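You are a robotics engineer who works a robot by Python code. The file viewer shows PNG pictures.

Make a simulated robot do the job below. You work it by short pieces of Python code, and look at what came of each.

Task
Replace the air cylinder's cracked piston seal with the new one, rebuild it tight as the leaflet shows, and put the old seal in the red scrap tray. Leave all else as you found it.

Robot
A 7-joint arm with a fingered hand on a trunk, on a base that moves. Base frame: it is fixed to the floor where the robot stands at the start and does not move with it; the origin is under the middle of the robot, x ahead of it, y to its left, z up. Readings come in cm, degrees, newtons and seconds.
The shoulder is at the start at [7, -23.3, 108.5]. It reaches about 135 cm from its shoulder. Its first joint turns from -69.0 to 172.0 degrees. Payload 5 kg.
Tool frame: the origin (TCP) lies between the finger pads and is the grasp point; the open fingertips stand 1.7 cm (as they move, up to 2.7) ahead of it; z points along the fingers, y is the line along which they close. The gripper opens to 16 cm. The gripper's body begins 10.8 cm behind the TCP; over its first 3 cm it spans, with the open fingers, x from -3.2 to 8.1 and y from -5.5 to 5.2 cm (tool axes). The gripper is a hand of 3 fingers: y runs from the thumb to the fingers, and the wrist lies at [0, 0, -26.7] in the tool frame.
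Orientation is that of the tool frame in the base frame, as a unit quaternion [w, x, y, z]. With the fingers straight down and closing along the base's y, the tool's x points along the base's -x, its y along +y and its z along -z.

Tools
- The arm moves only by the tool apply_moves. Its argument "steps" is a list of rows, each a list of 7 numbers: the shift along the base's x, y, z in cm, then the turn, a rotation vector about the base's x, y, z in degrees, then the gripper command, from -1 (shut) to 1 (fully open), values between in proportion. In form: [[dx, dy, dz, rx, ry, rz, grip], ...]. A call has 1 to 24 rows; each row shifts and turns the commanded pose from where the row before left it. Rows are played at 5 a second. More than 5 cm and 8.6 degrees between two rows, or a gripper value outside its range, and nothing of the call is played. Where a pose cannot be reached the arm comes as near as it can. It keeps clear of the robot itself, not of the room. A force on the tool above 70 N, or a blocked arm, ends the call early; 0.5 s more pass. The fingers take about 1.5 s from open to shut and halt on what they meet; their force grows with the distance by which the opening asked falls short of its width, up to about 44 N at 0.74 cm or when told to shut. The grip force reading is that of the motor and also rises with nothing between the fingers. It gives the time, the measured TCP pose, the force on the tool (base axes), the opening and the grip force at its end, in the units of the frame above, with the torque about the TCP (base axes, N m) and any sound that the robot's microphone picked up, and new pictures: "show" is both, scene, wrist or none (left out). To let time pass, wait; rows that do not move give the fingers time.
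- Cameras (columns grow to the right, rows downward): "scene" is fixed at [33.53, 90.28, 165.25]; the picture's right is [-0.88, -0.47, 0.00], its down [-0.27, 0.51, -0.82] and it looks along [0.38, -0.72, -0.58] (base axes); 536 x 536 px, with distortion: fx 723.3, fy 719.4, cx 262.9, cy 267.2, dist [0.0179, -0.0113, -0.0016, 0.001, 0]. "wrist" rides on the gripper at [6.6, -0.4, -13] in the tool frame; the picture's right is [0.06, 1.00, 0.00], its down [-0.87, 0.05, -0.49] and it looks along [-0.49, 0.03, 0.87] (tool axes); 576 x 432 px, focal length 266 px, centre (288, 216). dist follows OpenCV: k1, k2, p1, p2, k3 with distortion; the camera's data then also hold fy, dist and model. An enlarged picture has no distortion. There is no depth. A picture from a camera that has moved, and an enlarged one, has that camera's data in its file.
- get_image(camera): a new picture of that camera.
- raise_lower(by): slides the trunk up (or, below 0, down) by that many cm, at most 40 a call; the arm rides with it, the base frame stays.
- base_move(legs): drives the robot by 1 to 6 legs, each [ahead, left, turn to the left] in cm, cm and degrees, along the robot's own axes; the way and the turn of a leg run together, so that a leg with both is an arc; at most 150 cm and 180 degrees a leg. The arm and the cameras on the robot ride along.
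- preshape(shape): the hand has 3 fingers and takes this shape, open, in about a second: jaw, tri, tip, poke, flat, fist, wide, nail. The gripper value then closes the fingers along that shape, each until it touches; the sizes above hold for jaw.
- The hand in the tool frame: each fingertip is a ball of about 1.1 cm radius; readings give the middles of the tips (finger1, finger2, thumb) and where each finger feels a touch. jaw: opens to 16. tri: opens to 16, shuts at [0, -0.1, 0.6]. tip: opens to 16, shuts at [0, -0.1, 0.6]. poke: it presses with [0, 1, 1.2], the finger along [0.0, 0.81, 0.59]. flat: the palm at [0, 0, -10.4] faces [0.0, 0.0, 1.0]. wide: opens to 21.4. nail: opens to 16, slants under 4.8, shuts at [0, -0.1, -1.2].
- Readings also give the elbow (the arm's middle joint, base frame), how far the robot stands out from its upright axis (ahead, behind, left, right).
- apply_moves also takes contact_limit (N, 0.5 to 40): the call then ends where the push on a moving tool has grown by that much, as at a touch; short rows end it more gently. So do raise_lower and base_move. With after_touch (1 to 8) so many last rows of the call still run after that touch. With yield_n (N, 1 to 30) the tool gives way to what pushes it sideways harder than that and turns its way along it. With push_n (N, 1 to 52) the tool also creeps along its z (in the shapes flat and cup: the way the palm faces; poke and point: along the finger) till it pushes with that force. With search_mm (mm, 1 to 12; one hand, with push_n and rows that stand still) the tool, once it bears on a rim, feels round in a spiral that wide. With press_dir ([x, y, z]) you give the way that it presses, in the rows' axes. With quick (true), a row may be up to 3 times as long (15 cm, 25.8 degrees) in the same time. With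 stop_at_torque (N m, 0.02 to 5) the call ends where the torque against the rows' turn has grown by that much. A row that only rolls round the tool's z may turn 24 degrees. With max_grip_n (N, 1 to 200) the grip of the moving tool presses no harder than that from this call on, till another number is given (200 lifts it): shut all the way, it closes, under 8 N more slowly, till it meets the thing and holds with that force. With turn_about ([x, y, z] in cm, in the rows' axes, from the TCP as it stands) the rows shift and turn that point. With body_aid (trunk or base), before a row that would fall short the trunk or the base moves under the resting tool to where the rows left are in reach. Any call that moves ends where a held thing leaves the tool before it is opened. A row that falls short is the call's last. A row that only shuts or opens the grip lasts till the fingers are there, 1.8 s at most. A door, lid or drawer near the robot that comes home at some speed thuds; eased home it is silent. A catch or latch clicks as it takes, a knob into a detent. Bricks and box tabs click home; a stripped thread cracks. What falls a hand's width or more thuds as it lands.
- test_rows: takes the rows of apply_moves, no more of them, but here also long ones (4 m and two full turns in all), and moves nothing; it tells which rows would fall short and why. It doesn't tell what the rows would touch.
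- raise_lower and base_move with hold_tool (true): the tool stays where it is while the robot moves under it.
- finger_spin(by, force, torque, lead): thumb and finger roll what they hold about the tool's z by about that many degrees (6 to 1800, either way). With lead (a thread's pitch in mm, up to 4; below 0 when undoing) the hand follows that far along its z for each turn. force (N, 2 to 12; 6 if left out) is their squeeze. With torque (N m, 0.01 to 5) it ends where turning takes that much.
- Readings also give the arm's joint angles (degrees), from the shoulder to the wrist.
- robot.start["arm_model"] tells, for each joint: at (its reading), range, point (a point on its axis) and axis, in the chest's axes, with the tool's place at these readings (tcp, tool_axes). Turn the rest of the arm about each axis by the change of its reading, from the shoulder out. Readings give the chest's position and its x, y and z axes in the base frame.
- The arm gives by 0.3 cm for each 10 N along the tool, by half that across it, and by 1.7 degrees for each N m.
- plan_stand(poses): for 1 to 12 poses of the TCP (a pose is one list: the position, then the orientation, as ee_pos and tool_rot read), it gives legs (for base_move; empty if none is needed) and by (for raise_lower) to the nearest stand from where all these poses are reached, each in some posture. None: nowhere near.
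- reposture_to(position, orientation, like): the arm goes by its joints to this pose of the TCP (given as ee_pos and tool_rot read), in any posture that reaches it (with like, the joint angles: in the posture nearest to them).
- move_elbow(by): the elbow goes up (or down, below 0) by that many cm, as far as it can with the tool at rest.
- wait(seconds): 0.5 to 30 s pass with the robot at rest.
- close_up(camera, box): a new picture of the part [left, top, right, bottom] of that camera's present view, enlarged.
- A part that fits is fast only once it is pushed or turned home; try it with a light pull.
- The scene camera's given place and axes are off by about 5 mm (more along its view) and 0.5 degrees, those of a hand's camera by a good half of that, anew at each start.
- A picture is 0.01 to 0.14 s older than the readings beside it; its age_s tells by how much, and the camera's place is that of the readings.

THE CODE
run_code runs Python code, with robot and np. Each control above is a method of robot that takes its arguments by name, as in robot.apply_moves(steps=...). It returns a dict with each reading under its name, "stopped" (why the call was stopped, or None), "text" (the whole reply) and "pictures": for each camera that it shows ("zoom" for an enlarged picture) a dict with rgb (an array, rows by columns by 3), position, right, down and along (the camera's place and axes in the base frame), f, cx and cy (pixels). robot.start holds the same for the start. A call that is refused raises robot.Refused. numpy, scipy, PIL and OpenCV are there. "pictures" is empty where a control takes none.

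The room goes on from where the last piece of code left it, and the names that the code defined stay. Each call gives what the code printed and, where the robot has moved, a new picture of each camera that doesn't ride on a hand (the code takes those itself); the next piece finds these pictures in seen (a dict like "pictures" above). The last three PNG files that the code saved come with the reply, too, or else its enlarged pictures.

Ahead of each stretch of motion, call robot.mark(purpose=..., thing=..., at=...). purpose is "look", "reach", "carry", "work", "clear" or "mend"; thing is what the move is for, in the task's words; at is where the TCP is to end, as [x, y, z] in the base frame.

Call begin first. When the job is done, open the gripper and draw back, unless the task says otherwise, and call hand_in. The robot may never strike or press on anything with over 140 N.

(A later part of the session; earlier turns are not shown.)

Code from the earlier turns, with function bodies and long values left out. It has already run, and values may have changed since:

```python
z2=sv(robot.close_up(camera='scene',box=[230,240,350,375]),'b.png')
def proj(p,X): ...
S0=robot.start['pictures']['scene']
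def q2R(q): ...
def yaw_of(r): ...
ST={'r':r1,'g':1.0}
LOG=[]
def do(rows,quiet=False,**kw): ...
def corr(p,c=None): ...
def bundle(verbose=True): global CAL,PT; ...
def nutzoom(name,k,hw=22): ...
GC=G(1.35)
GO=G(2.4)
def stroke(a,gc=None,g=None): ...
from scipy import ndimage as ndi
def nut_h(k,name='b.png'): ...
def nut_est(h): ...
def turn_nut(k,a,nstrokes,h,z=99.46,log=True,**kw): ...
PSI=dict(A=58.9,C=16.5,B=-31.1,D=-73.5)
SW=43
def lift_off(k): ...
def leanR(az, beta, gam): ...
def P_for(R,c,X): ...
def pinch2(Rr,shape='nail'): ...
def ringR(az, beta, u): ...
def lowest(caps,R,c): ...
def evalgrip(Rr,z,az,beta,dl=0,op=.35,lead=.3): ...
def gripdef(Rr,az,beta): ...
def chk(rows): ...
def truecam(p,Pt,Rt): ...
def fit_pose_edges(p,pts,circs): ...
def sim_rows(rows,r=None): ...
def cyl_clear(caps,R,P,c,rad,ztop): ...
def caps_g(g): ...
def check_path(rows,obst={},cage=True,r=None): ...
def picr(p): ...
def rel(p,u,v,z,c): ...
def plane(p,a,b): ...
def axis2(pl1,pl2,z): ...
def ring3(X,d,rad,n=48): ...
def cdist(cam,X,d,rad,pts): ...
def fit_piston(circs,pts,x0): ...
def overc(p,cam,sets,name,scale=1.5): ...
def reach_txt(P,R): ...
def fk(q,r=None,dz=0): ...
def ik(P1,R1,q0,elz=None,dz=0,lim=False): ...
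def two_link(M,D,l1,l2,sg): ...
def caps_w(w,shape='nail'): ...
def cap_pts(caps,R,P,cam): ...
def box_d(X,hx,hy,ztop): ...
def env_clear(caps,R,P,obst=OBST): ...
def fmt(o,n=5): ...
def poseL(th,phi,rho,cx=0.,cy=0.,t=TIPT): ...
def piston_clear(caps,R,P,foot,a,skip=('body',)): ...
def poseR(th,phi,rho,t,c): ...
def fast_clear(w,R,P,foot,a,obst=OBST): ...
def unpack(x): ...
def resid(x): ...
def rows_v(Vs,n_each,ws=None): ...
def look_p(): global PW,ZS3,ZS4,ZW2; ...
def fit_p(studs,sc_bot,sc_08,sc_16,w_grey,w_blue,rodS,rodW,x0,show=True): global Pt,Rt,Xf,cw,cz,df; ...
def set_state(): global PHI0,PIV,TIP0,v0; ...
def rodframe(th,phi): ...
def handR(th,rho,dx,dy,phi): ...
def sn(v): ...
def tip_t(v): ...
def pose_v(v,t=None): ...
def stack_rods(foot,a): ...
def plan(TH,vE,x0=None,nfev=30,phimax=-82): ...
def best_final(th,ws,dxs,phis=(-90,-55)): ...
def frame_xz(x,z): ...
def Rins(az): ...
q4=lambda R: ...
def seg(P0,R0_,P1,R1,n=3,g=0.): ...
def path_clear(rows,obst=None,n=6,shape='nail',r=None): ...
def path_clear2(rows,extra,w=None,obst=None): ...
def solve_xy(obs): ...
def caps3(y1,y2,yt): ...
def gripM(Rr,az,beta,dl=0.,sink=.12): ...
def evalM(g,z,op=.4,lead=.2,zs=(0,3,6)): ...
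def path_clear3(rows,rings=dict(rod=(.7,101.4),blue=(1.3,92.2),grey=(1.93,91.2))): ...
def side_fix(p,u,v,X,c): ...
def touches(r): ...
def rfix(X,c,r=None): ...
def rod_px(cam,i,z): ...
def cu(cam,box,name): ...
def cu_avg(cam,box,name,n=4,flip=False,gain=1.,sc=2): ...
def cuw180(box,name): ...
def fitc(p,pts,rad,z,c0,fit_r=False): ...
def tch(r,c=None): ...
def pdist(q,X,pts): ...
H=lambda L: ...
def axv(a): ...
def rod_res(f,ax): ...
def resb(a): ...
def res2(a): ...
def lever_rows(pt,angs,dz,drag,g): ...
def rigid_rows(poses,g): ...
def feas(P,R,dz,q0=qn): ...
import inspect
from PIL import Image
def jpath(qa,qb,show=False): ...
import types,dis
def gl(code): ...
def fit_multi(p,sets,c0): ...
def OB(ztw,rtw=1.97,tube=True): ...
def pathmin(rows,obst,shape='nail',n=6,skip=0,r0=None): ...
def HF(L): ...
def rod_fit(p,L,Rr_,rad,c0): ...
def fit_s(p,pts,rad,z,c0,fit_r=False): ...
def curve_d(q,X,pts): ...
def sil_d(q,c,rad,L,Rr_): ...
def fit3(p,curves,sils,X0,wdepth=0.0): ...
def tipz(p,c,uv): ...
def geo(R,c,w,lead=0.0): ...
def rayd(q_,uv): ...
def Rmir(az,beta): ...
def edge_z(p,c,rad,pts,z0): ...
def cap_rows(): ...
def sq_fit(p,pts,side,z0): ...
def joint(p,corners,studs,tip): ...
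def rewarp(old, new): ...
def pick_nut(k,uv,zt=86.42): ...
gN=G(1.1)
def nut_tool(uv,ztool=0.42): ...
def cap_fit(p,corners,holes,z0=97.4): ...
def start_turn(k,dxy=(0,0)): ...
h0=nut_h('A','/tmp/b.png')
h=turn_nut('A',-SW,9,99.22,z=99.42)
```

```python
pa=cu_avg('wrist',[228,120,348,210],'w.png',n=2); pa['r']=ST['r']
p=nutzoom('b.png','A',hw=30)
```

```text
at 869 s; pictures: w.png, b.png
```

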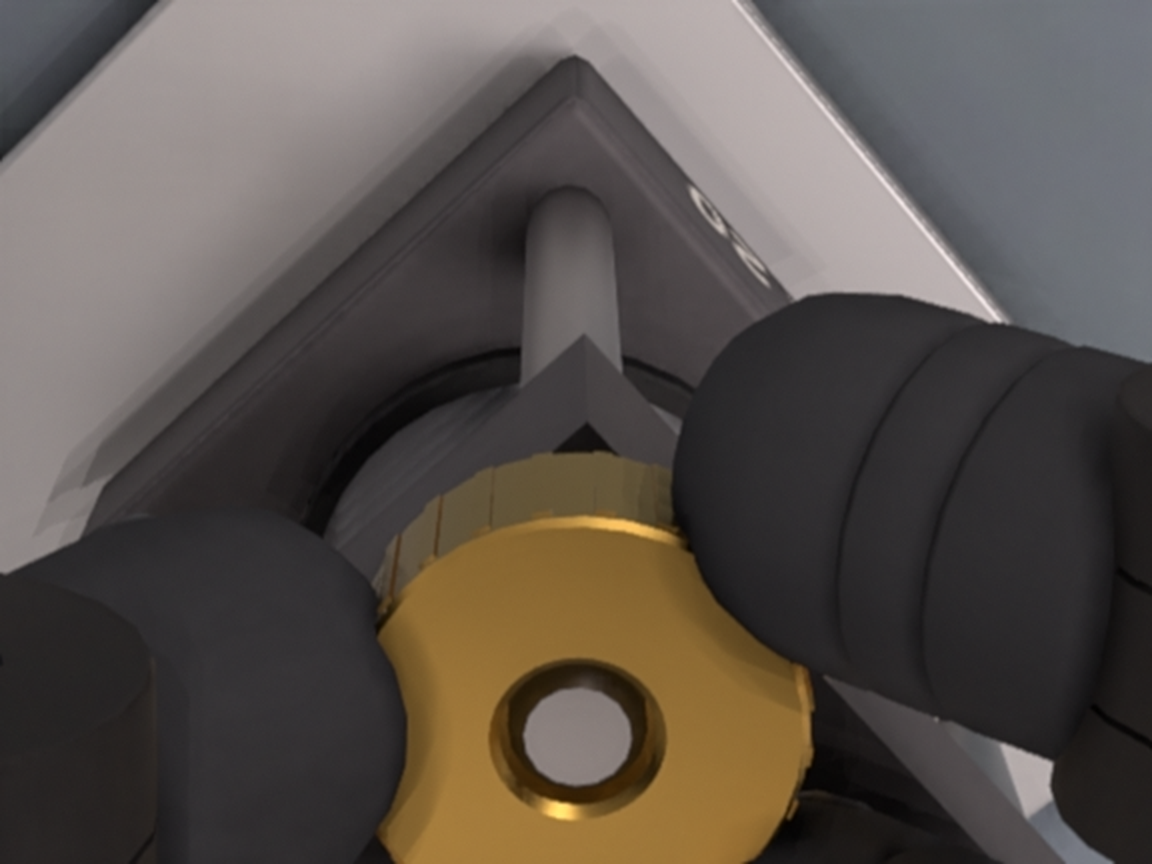

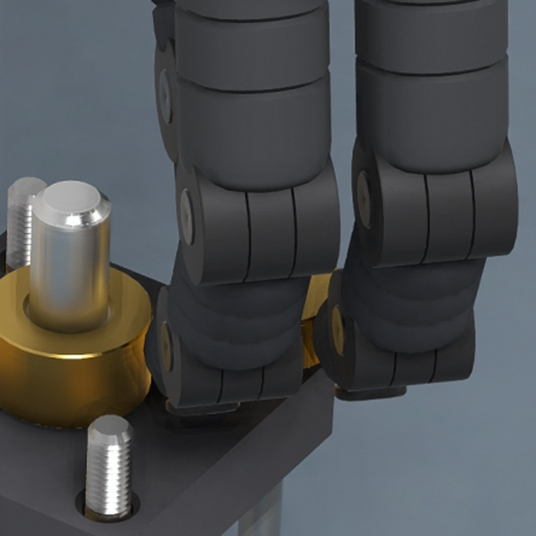

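```python
robot.mark(purpose="work",thing="nut",at=[70.6,3.8,99.4])
h=turn_nut('A',-SW,12,h,z=99.40)
print(ST['r'].get('heard'))
pa=cu_avg('wrist',[228,120,348,210],'w.png',n=2); pa['r']=ST['r']
p=nutzoom('b.png','A',hw=30)
```

```text
t=874.6 h~99.08 pos=[70.52, 3.85, 99.39] F=[1.4, -2.2, 0.2] Tz=0.05 ff=12.5 yaw=37.6 est=[[0.12, 0.19], [0.06, 0.27]] stop=None
t=879.8 h~99.04 pos=[70.57, 3.87, 99.4] F=[0.5, -2.1, -0.6] Tz=0.03 ff=12.6 yaw=37.2 est=[[0.03, -0.08], [0.02, 0.22]] stop=None
t=885.1 h~99.01 pos=[70.71, 3.82, 99.54] F=[2.5, -2.9, 0.0] Tz=0.07 ff=12.5 yaw=37.3 est=[[-0.04, 0.03], [0.05, 0.14]] stop=None
t=890.4 h~98.97 pos=[70.58, 3.87, 99.26] F=[0.8, -0.8, 1.6] Tz=0.02 ff=8.9 yaw=37.4 est=[[0.12, 0.14], [0.08, 0.23]] stop=None
None
at 890 s; pictures: scene, x.png, w.png, b.png
```

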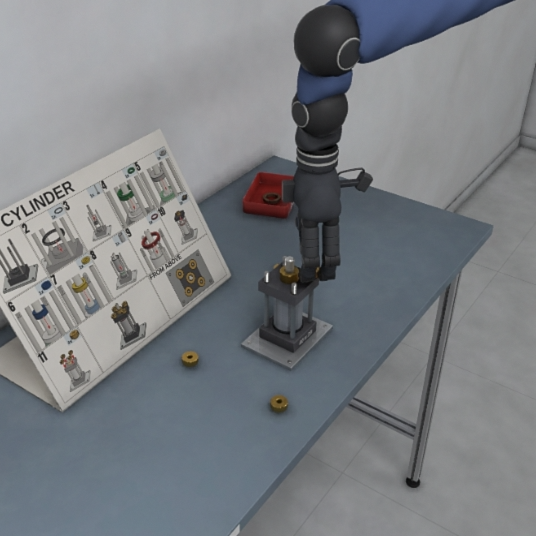

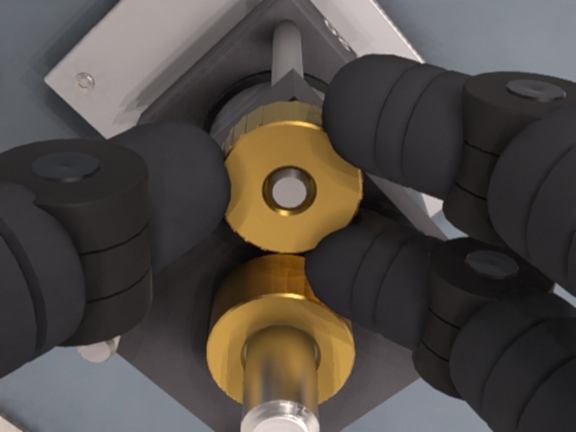

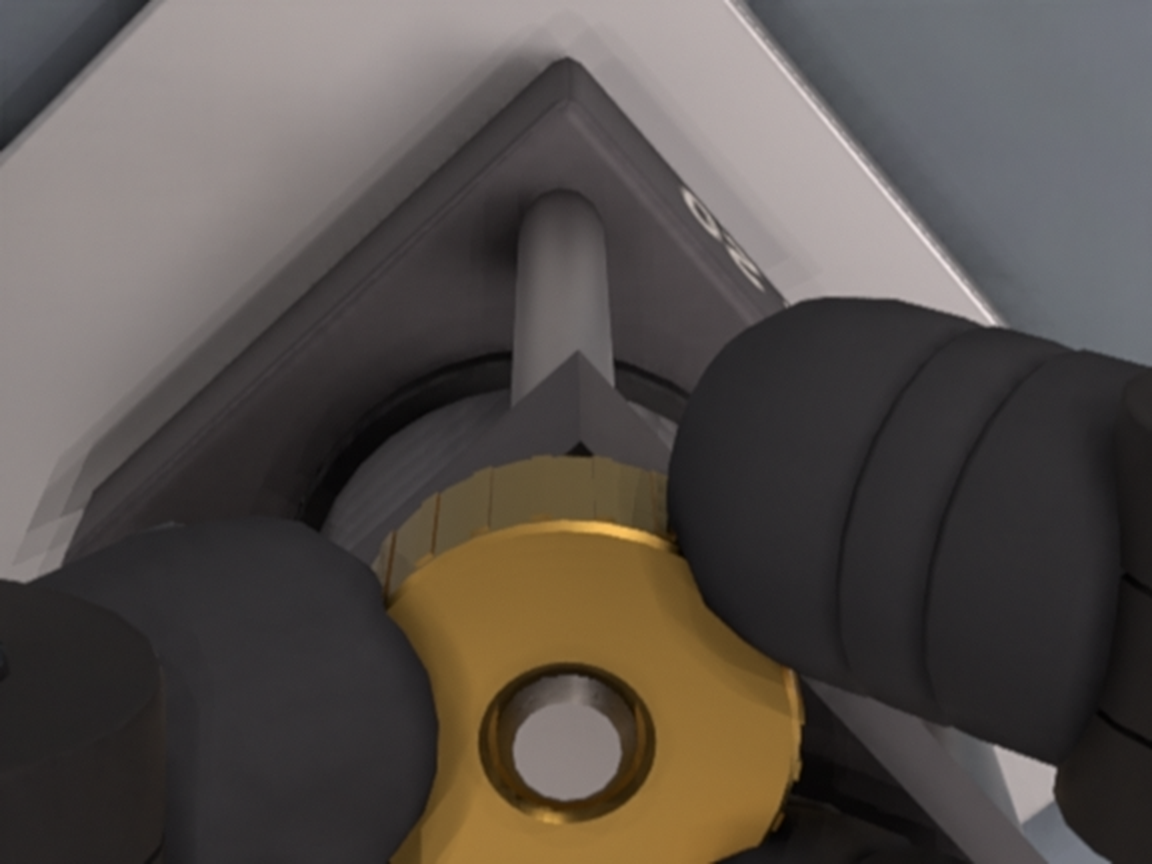

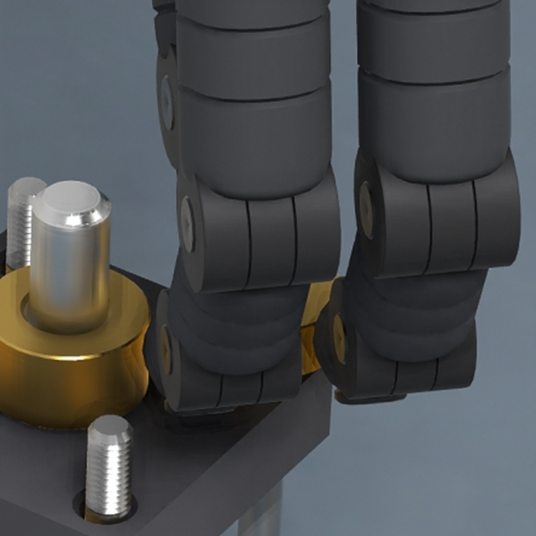

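```python
print(ST['r']['text'])
p1=cu_avg('scene',[145,235,235,325],'l1.png',n=4)
p2=cu_avg('scene',[25,300,125,400],'l2.png',n=4)
p3=cu_avg('scene',[85,280,165,360],'l3.png',n=4)
```

```text
time: 890.4
ee_pos: [70.58, 3.87, 99.26]
tool_rot: [-0.003, -0.321, 0.947, 0.002]
force: [0.8, -0.8, 1.6]
torque: [0.02, 0.06, 0.02]
gripper_width: 1.72
finger_force: 8.9
shape: tip
fingertips: [[1.51, 1.63, 0.54], [-1.53, 1.52, 0.51], [0.02, -1.76, 0.31]]
touch: [[0.97, 0.93, 0.52], [-0.83, 0.96, 0.54], [0.15, -1.21, 0.31]]
joint angles: [122.1, 66.8, -124.8, 127.3, -79.0, 6.7, 27.6]
elbow: [47.78, -30.88, 143.61]
joints allow a turn about the tool's z of: [140.0, -200.0]
trunk travel left (down, up): [-71.1, 22.9]
robot x, y, heading: [8.53, 38.27, 7.8]
stands out: [63.2, 28.0, 28.0, 83.9]
chest position: [9.17, 37.65, 132.06]
chest axes: [[0.991, 0.1336, -0.0033], [-0.1336, 0.991, 0.0055], [0.004, -0.0051, 1.0]]
at 890 s; pictures: l1.png, l2.png, l3.png
```

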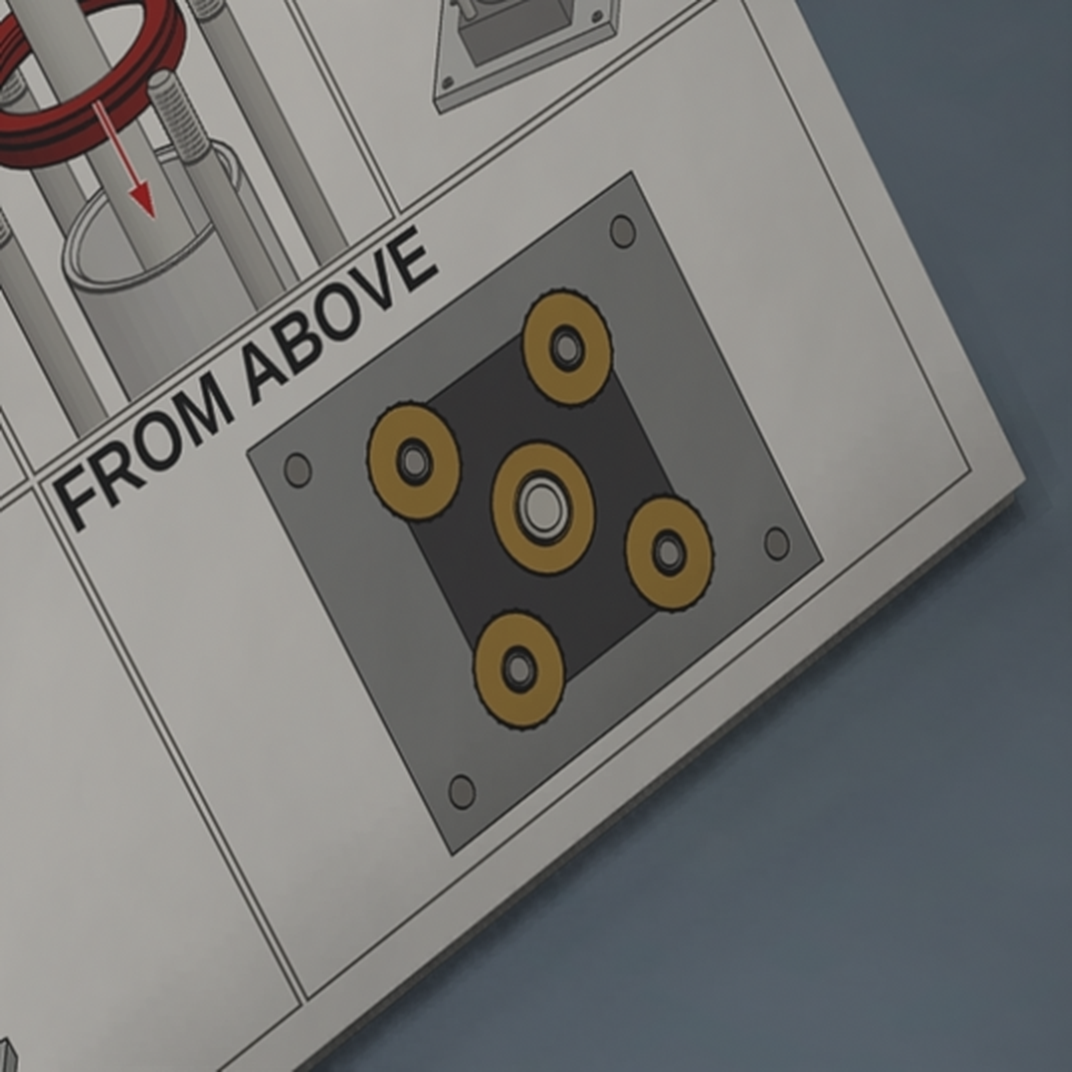

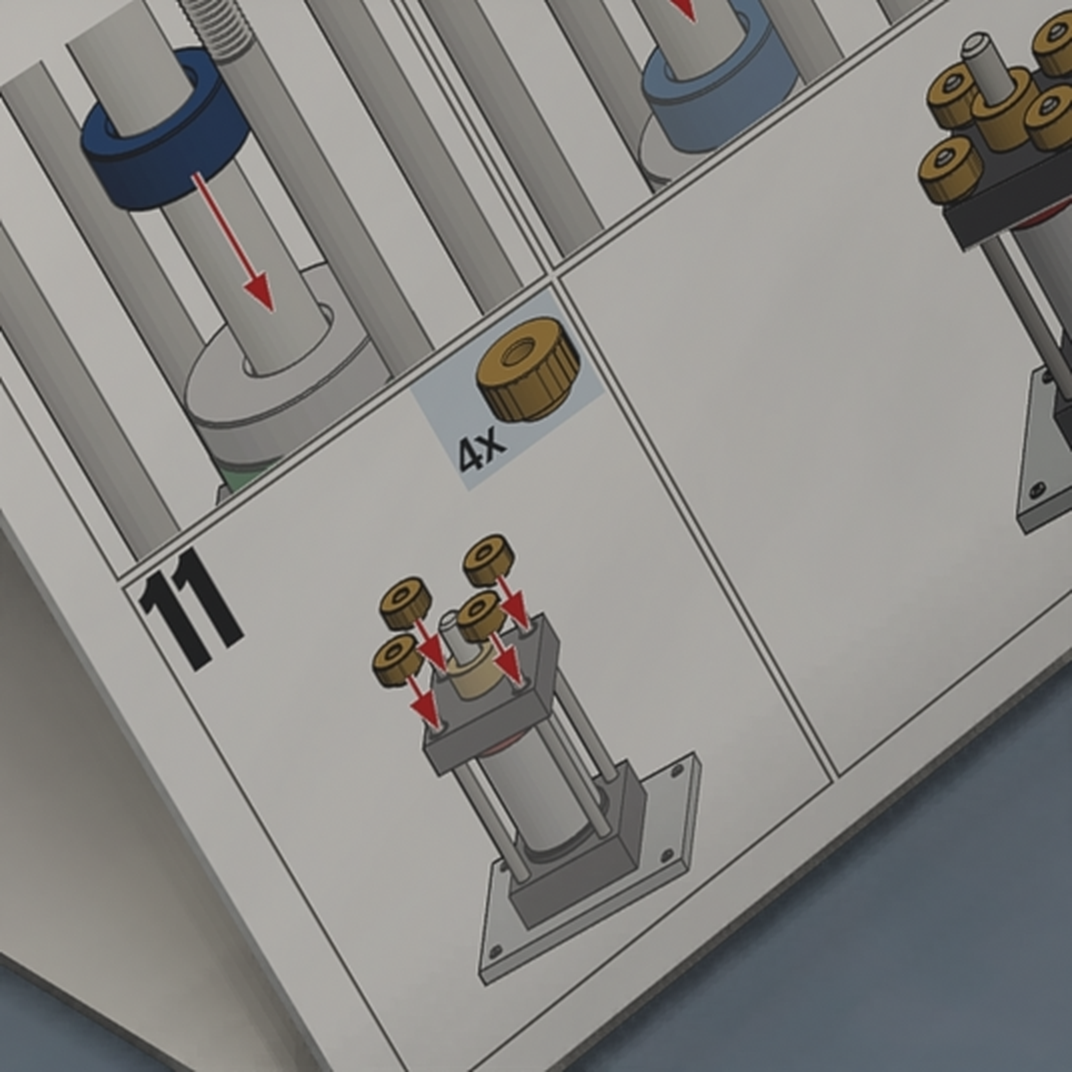

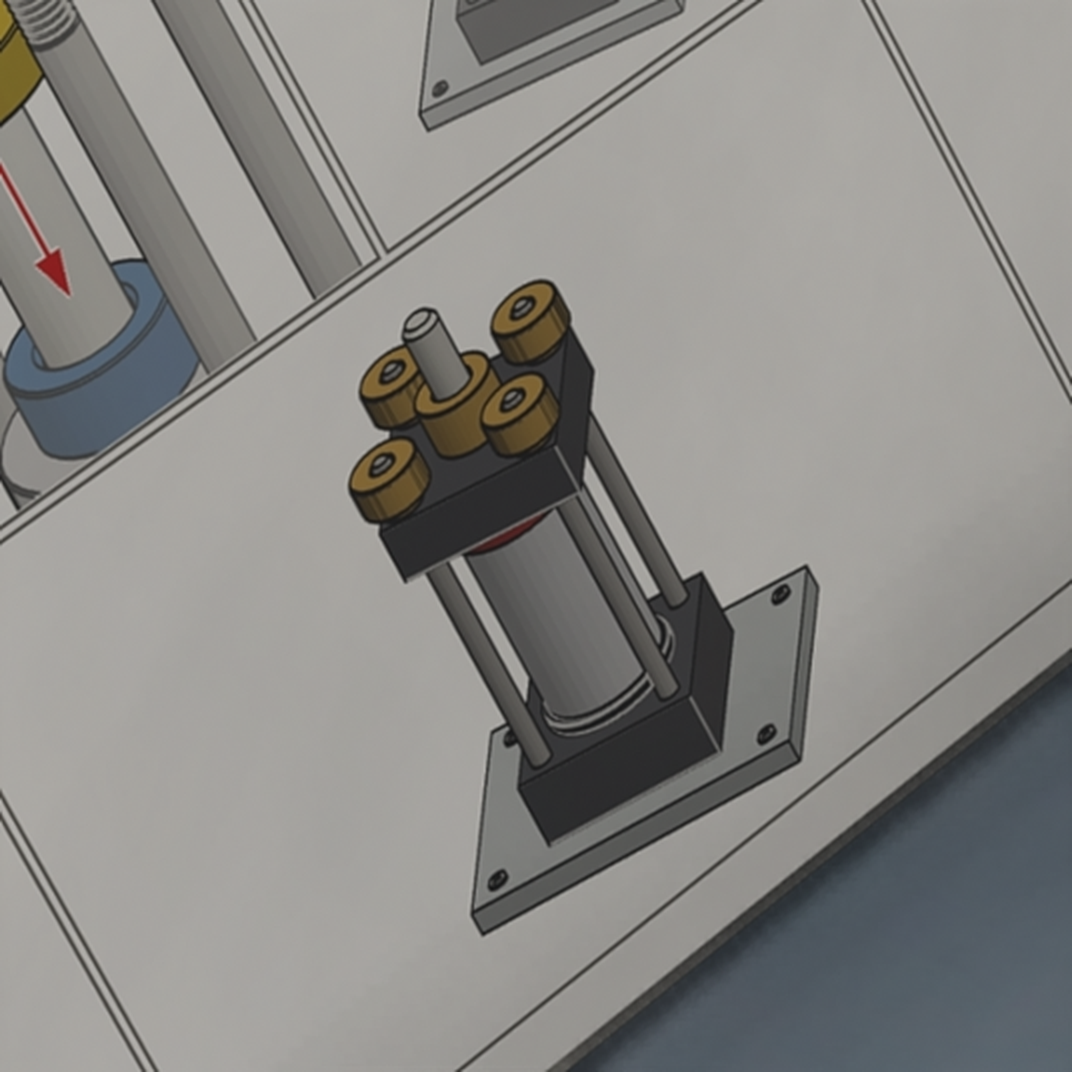

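```python
for r in LOG:
    if r['time']<140 and r.get('shape')=='tip' and 98.5<r['ee_pos'][2]<100.2:
        print(r['time'],r['ee_pos'],'yaw',round(yaw_of(r),1),'F',r['force'],'T',r['torque'],'w',r['gripper_width'],'ff',r['finger_force'],'tipz',[t[2] for t in r['fingertips']],r['stopped'],r.get('heard'))
```

```text
11.1 [70.73, 3.73, 99.46] yaw 56.5 F [0.3, -0.4, -0.2] T [-0.01, 0.02, 0.02] w 3.74 ff 0.0 tipz [0.57, 0.53, 0.48] None None
19.5 [70.59, 3.76, 99.41] yaw 34.6 F [1.0, -2.0, 0.7] T [0.02, 0.0, 0.0] w 1.55 ff 9.6 tipz [0.65, 0.59, 0.47] None None
20.5 [70.61, 3.86, 99.42] yaw 79.3 F [2.7, -0.5, 0.4] T [-0.01, 0.03, -0.04] w 1.53 ff 10.2 tipz [0.56, 0.59, 0.47] None None
30.2 [70.77, 3.84, 99.5] yaw 79.8 F [5.4, 1.3, -0.9] T [0.08, 0.0, 0.01] w 1.35 ff 10.5 tipz [0.56, 0.59, 0.47] None None
40.0 [70.52, 4.04, 99.48] yaw 79.6 F [0.2, 3.3, 0.0] T [0.01, 0.01, 0.0] w 1.73 ff 9.6 tipz [0.65, 0.53, 0.44] None None
45.3 [70.76, 3.72, 99.43] yaw 80.0 F [4.5, 0.9, 0.2] T [0.01, -0.03, -0.06] w 1.5 ff 10.3 tipz [0.45, 0.58, 0.52] None None
50.6 [70.52, 3.62, 99.64] yaw 80.0 F [4.4, 2.1, -0.4] T [0.0, 0.0, -0.04] w 2.02 ff 13.7 tipz [0.37, 0.54, 0.38] None None
51.3 [70.59, 3.66, 99.59] yaw 80.0 F [5.4, 1.0, 0.1] T [0.01, -0.04, -0.03] w 1.78 ff 13.5 tipz [0.47, 0.57, 0.38] None None
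56.6 [70.6, 3.65, 99.8] yaw 79.9 F [4.1, -1.3, 2.1] T [0.0, -0.09, 0.01] w 1.68 ff 14.2 tipz [0.47, 0.57, 0.38] None None
61.7 [70.61, 3.88, 99.85] yaw 79.3 F [2.2, -1.5, 1.4] T [0.03, -0.01, -0.01] w 1.95 ff 13.9 tipz [0.52, 0.49, 0.38] None None
67.0 [70.66, 3.86, 99.89] yaw 79.6 F [1.9, 0.3, 0.7] T [0.01, -0.01, -0.02] w 1.96 ff 14.1 tipz [0.64, 0.48, 0.36] None None
70.5 [70.77, 3.78, 99.37] yaw 79.4 F [-1.1, -0.4, 1.8] T [-0.02, -0.08, -0.02] w 2.48 ff 0.0 tipz [0.59, 0.64, 0.34] None None
75.7 [70.58, 3.98, 99.43] yaw 79.7 F [1.9, -3.0, 0.3] T [-0.03, -0.02, 0.0] w 1.84 ff 14.3 tipz [0.51, 0.6, 0.42] None None
80.9 [70.68, 4.0, 99.4] yaw 79.7 F [1.1, 2.6, -0.2] T [0.02, -0.04, -0.05] w 1.78 ff 14.1 tipz [0.57, 0.6, 0.42] None None
86.5 [70.73, 3.77, 99.42] yaw 79.4 F [1.0, 0.5, -0.3] T [-0.02, -0.01, -0.02] w 1.59 ff 14.3 tipz [0.49, 0.6, 0.41] None None
87.4 [70.67, 3.7, 99.77] yaw 79.4 F [1.4, 3.0, -0.8] T [0.04, -0.03, 0.0] w 1.58 ff 13.7 tipz [0.49, 0.6, 0.41] None None
at 890 s; pictures: none, as the robot has not moved
```

```python
h=turn_nut('A',-SW,6,h,z=99.30,stop_at_torque=0.15)
print(ST['r'].get('heard'));print(ST['r']['text'][:500])
pa=cu_avg('wrist',[228,120,348,210],'w.png',n=2); pa['r']=ST['r']
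p=nutzoom('b.png','A',hw=30)
```

```text
t=895.7 h~98.93 pos=[70.83, 3.81, 99.36] F=[-0.8, -2.3, 0.4] Tz=0.07 ff=3.4 yaw=37.6 est=[[-0.09, -0.03], [0.06, 0.05]] stop=None
t=900.1 h~98.90 pos=[70.8, 3.83, 99.36] F=[0.8, -0.3, -0.2] Tz=0.03 ff=0.1 yaw=57.6 est=[[0.11, 0.14]] stop=stopped in row 20: the torque grew by the amount asked; the commanded pose is now the measured one
None
time: 900.1
ee_pos: [70.8, 3.83, 99.36]
tool_rot: [-0.003, -0.482, 0.876, 0.0]
force: [0.8, -0.3, -0.2]
torque: [0.02, 0.03, 0.03]
gripper_width: 2.33
finger_force: 0.1
shape: tip
fingertips: [[1.51, 1.97, 0.59], [-1.57, 2.0, 0.5], [-0.04, -2.1, 0.4]]
touch: [[0.76, 1.35, 0.57], -, [-0.06, -1.0, 0.37]]
joint angles: [121.4, 66.9, -124.2, 127.1, -79.5, 6.5, 7.3]
elbow: [47.71, -30.68, 143.24]
joints allow a turn about the tool's z of: [160.0, -180.0]
trunk travel left (down, up): [-71.2, 22.8]
ro
at 900 s; pictures: scene, x.png, w.png, b.png
```

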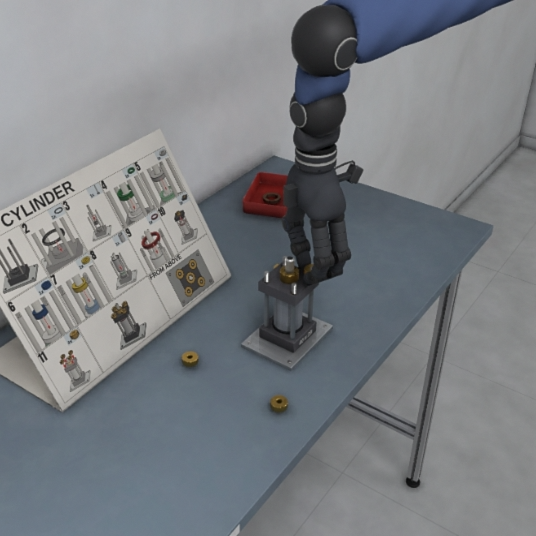

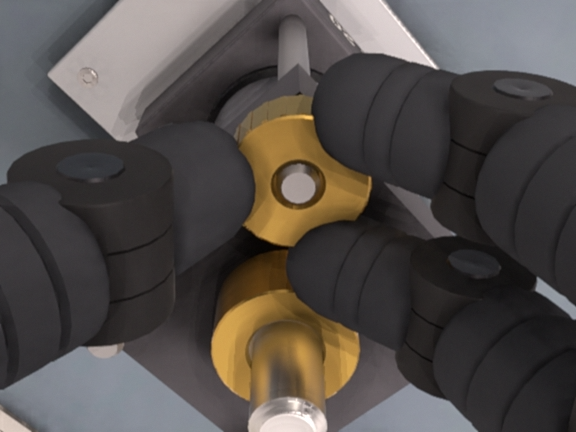

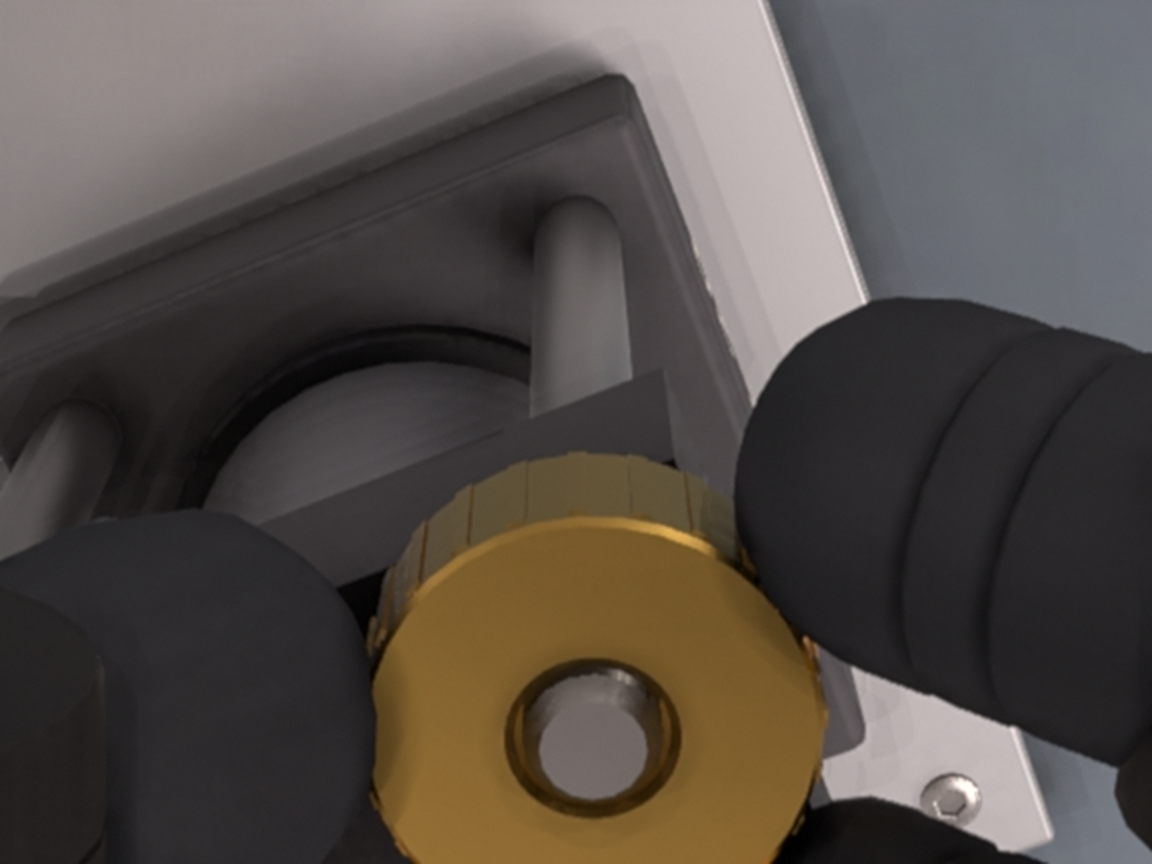

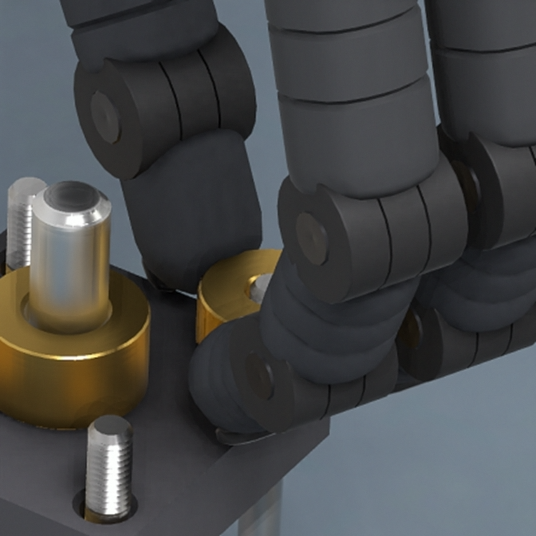

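```python
pn=cu_avg('scene',[int(proj(S0,[*PT['A'][:2],99])[0][0])-22,int(proj(S0,[*PT['A'][:2],99])[0][1])-22,int(proj(S0,[*PT['A'][:2],99])[0][0])+22,int(proj(S0,[*PT['A'][:2],99])[0][1])+22],'b.png',n=4,sc=1)
for nm in ['z2','N0']:
    o=globals()[nm]
    print(nm,type(o), (o.keys() if isinstance(o,dict) else None))
a=rewarp(z2,pn); 
Image.fromarray(np.hstack([a,pn['rgb'],(a//2+pn['rgb']//2)])).save('c.png')
print(nut_h('A','/tmp/b.png'))
```

```text
z2 <class 'dict'> dict_keys(['position', 'right', 'down', 'along', 'f', 'cx', 'cy', 'age_s', 'rgb'])
N0 <class 'dict'> dict_keys(['position', 'right', 'down', 'along', 'f', 'cx', 'cy', 'age_s', 'rgb'])
98.89200000000011
at 900 s; pictures: b.png, c.png, b.png
```

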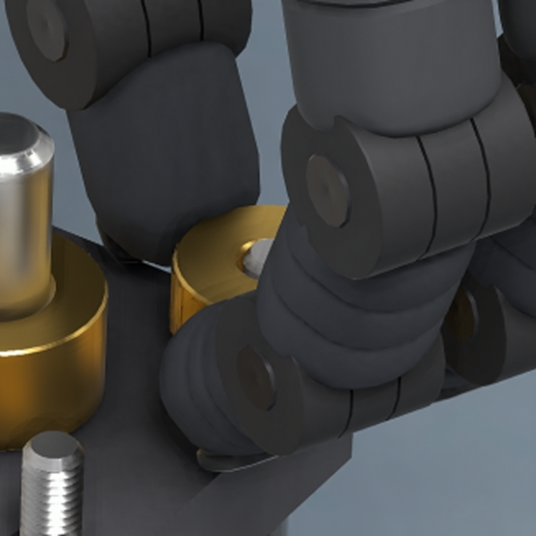

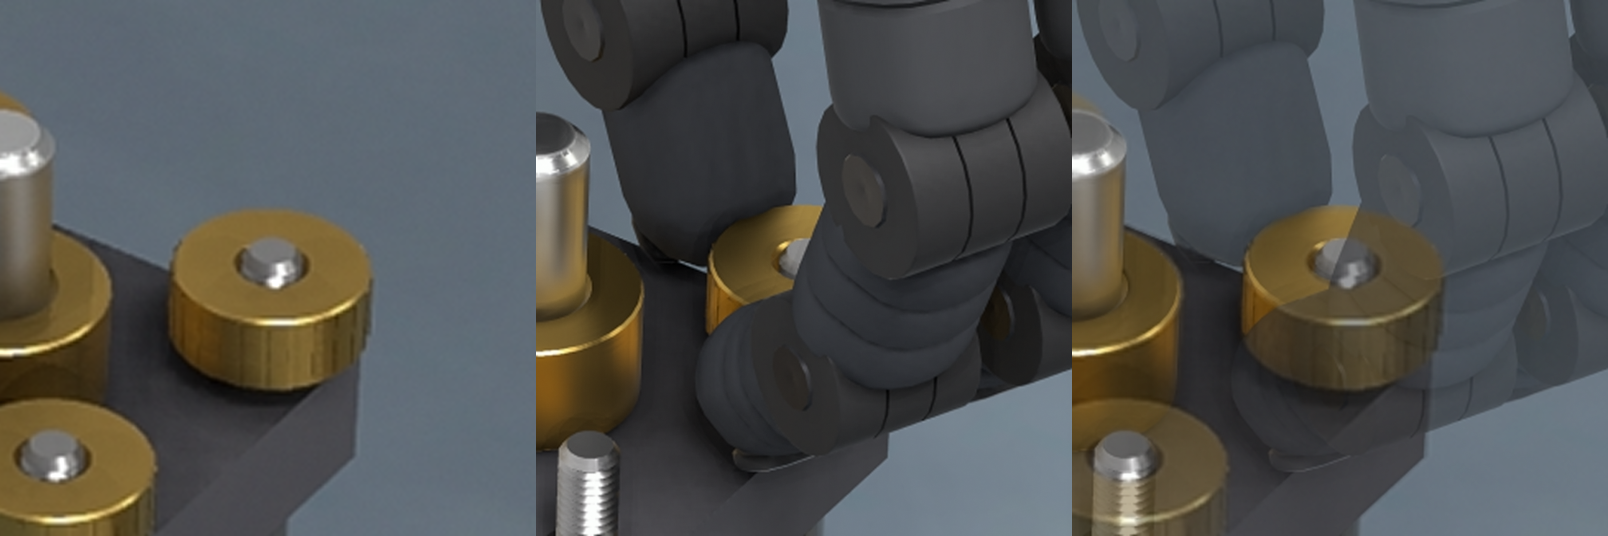

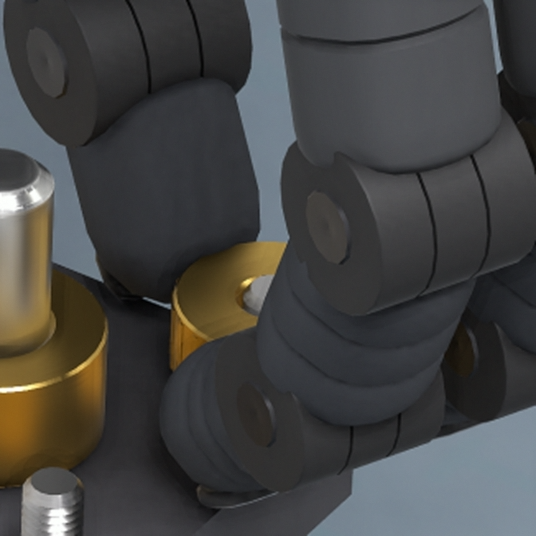

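```python
for r in LOG[-8:]:
    print(r['time'],r['ee_pos'],'yaw',round(yaw_of(r),1),'F',r['force'],'T',r['torque'],'w',r['gripper_width'],'ff',r['finger_force'],'\n    ',r['fingertips'],r['touch'])
def nutdiff(k,pn):
    # height of nut k's far top edge relative to the first (tight) picture
    out=[]
    for p in (z2,pn):
        q=corr(p);g=p['rgb'].astype(float); s=g[...,0]-g[...,2]
        zs_=np.arange(98.5,99.5,0.002);d=PT[k][:2]-q['position'][:2];d/=np.linalg.norm(d); hs=[]
        for an in np.radians(np.arange(-20,21,5)):
            dd=np.array([d[0]*np.cos(an)-d[1]*np.sin(an),d[0]*np.sin(an)+d[1]*np.cos(an)])
            uv=proj(q,np.c_[np.tile(PT[k][:2]+1.3*dd,(len(zs_),1)),zs_]); v=ndi.map_coordinates(ndi.gaussian_filter(s,1.0),[uv[:,1],uv[:,0]],order=1)
            th=(v[:20].mean()+v[-20:].mean())/2; i=np.where(v>th)[0]; hs.append(zs_[i[-1]] if (len(i) and v[:20].mean()>30) else np.nan)
        out.append(np.array(hs))
    return out
o=nutdiff('A',pn); print(np.round(o[0],3),np.round(o[1],3),np.round(o[1]-o[0],3))
```

```text
864.0 [70.73, 3.85, 99.47] yaw 37.3 F [0.0, -2.9, -0.1] T [0.0, 0.04, 0.03] w 1.79 ff 13.0 
     [[1.55, 1.7, 0.62], [-1.54, 1.54, 0.44], [0.03, -2.02, 0.42]] [[0.96, 1.15, 0.59], [-1.04, 1.08, 0.46], [0.12, -0.96, 0.42]]
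869.3 [70.69, 3.85, 99.48] yaw 37.4 F [0.1, -3.5, -0.5] T [0.0, 0.03, 0.03] w 1.5 ff 12.6 
     [[1.55, 1.7, 0.62], [-1.51, 1.68, 0.57], [-0.03, -1.84, 0.43]] [[0.94, 1.18, 0.57], [-0.92, 1.07, 0.59], [-0.03, -1.0, 0.54]]
874.6 [70.52, 3.85, 99.39] yaw 37.6 F [1.4, -2.2, 0.2] T [-0.03, 0.01, 0.05] w 1.95 ff 12.5 
     [[1.52, 1.59, 0.51], [-1.48, 1.58, 0.55], [0.08, -2.03, 0.4]] [[0.94, 1.15, 0.5], [-0.99, 1.04, 0.55], [-0.07, -1.08, 0.4]]
879.8 [70.57, 3.87, 99.4] yaw 37.2 F [0.5, -2.1, -0.6] T [-0.03, 0.01, 0.03] w 1.83 ff 12.6 
     [[1.54, 1.7, 0.58], [-1.48, 1.58, 0.55], [0.08, -2.03, 0.4]] [[1.03, 0.95, 0.67], [-0.8, 1.08, 0.46], [0.02, -1.13, 0.45]]
885.1 [70.71, 3.82, 99.54] yaw 37.3 F [2.5, -2.9, 0.0] T [0.0, 0.02, 0.07] w 1.85 ff 12.5 
     [[1.54, 1.71, 0.44], [-1.48, 1.58, 0.55], [0.08, -2.03, 0.4]] [[1.0, 1.11, 0.51], [-0.91, 1.03, 0.54], [0.12, -1.04, 0.39]]
890.4 [70.58, 3.87, 99.26] yaw 37.4 F [0.8, -0.8, 1.6] T [0.02, 0.06, 0.02] w 1.72 ff 8.9 
     [[1.51, 1.63, 0.54], [-1.53, 1.52, 0.51], [0.02, -1.76, 0.31]] [[0.97, 0.93, 0.52], [-0.83, 0.96, 0.54], [0.15, -1.21, 0.31]]
895.7 [70.83, 3.81, 99.36] yaw 37.6 F [-0.8, -2.3, 0.4] T [-0.01, 0.01, 0.07] w 1.21 ff 3.4 
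     [[1.48, 1.44, 0.62], [-1.47, 1.27, 0.52], [-0.03, -1.68, 0.41]] [[1.07, 1.18, 0.56], [-1.73, 0.92, 0.5], [0.16, -0.92, 0.47]]
900.1 [70.8, 3.83, 99.36] yaw 57.6 F [0.8, -0.3, -0.2] T [0.02, 0.03, 0.03] w 2.33 ff 0.1 
     [[1.51, 1.97, 0.59], [-1.57, 2.0, 0.5], [-0.04, -2.1, 0.4]] [[0.76, 1.35, 0.57], None, [-0.06, -1.0, 0.37]]
[98.824 98.824 98.826 98.826 98.818 98.816 98.816 98.826 98.824] [   nan    nan    nan    nan 98.894 98.892 98.888 98.884 98.876] [  nan   nan   nan   nan 0.076 0.076 0.072 0.058 0.052]
at 900 s; pictures: none, as the robot has not moved
```

```python
def show(r,tag=''):
    ft=np.array(r['fingertips'])[:,:2]
    A_=2*(ft[1:]-ft[0]); b_=(ft[1:]**2).sum(1)-(ft[0]**2).sum(); c_=np.linalg.solve(A_,b_); R_=np.linalg.norm(ft[0]-c_)
    print(tag,r['time'],r['ee_pos'],'yaw',round(yaw_of(r),1),'F',r['force'],'Tz',r['torque'][2],'w',r['gripper_width'],'ff',r['finger_force'],'c',np.round(c_,2),'R %.2f'%R_,(r['stopped'] or '')[:45],r.get('heard') or '')
def tstroke(k,d=(0,0,0),grip=13,tq=0.15,gc=None,sw=None,slow=3):
    gc=GC if gc is None else gc; sw=SW if sw is None else sw
    a=(PSI[k]+sw/2+0.5-yaw_of(ST['r'])+180)%360-180
    n=max(1,int(np.ceil(abs(a)/17)));f={1:[1],2:[.5,.5],3:[.3,.42,.28]}[min(n,3)]
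    rows=([[0,0,0,0,0,-0.5,GO]] if ST['g']<GO-1e-3 else [])+[[d[0]*x,d[1]*x,d[2]*x,0,0,a*x,GO] for x in f]+[[0,0,0,0,0,-0.5,gc]]
    r=do(rows,quiet=True,max_grip_n=grip); show(r,'grip')
    r=do([[0,0,0,0,0,-sw/slow,gc]]*slow,quiet=True,stop_at_torque=tq); show(r,'turn')
    return r
robot.mark(purpose="work",thing="nut",at=[70.6,3.8,99.4])
r=tstroke('A',d=(-0.13,0,0.08))
pa=cu_avg('wrist',[228,120,348,210],'w.png',n=2); pa['r']=ST['r']
```

```text
grip 901.4 [70.5, 3.56, 99.39] yaw 80.6 F [4.7, -0.8, -0.3] Tz 0.04 w 1.96 ff 13.0 c [-0.2   0.05] R 2.16  
turn 902.6 [70.43, 3.59, 99.37] yaw 37.4 F [-2.7, -2.3, 0.3] Tz 0.05 w 1.83 ff 13.4 c [-0.25  0.22] R 2.11
at 903 s; pictures: scene, w.png
```

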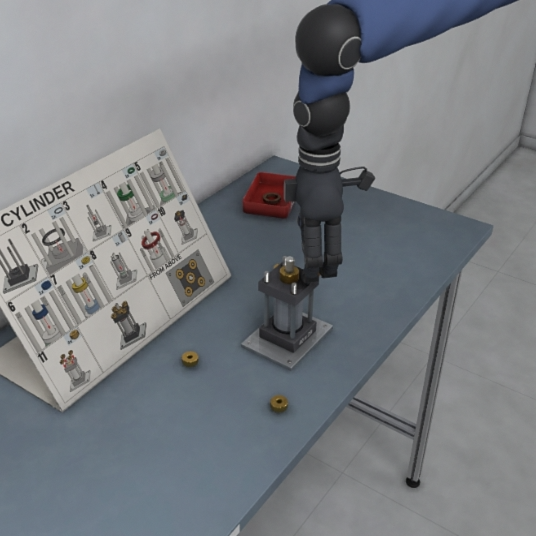

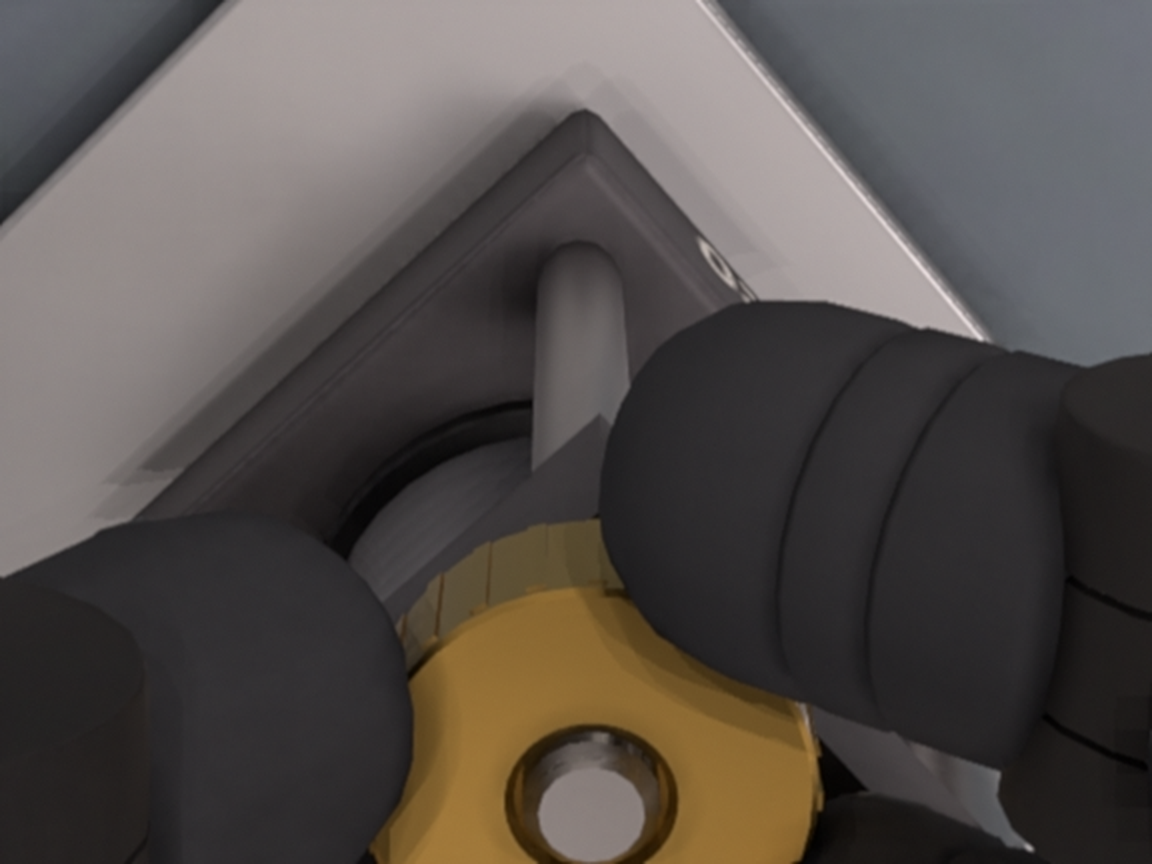

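```python
def ft_c(r):
    ft=np.array(r['fingertips'])[:,:2]
    A_=2*(ft[1:]-ft[0]); b_=(ft[1:]**2).sum(1)-(ft[0]**2).sum(); c_=np.linalg.solve(A_,b_); return c_,np.linalg.norm(ft[0]-c_)
def recentre(z=99.40,gain=0.9):
    r=ST['r']; e,al=nut_est(h); c_,R_=ft_c(r); es=list(al)+[c_]
    e=np.mean(es,0); err=np.clip(e-np.array([0.066,0.16]),-.3,.3)*gain
    d=q2R(r['tool_rot']).apply([*err,0]); d[2]=0.5*(z-r['ee_pos'][2]); print('  est',np.round(es,2).tolist(),'d',np.round(d,2)); return d
h=98.88
r=tstroke('A',d=recentre())
if not r['stopped']: r=tstroke('A',d=recentre(gain=0.5))
pa=cu_avg('wrist',[228,120,348,210],'w.png',n=2); pa['r']=ST['r']
```

```text
est [[-0.4, 0.11], [-0.35, 0.24], [-0.25, 0.22]] d [0.2  0.19 0.02]
grip 904.0 [70.63, 3.78, 99.47] yaw 79.8 F [2.1, 0.0, 0.3] Tz -0.01 w 1.96 ff 6.3 c [-0.17  0.14] R 2.23  
turn 905.2 [70.58, 3.72, 99.3] yaw 36.5 F [-1.2, -3.3, 0.1] Tz 0.01 w 1.66 ff 13.0 c [-0.09  0.18] R 2.08  
  est [[-0.09, 0.12], [-0.09, 0.28], [-0.09, 0.18]] d [0.05 0.06 0.05]
grip 906.6 [70.73, 3.84, 99.47] yaw 80.3 F [1.7, -0.5, 0.7] Tz -0.01 w 1.75 ff 11.5 c [-0.06  0.15] R 2.24  
turn 907.8 [70.7, 3.59, 99.33] yaw 36.8 F [-0.4, -4.9, 0.1] Tz 0.0 w 1.36 ff 5.8 c [0.03 0.35] R 1.82
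at 908 s; pictures: scene, x.png, w.png
```

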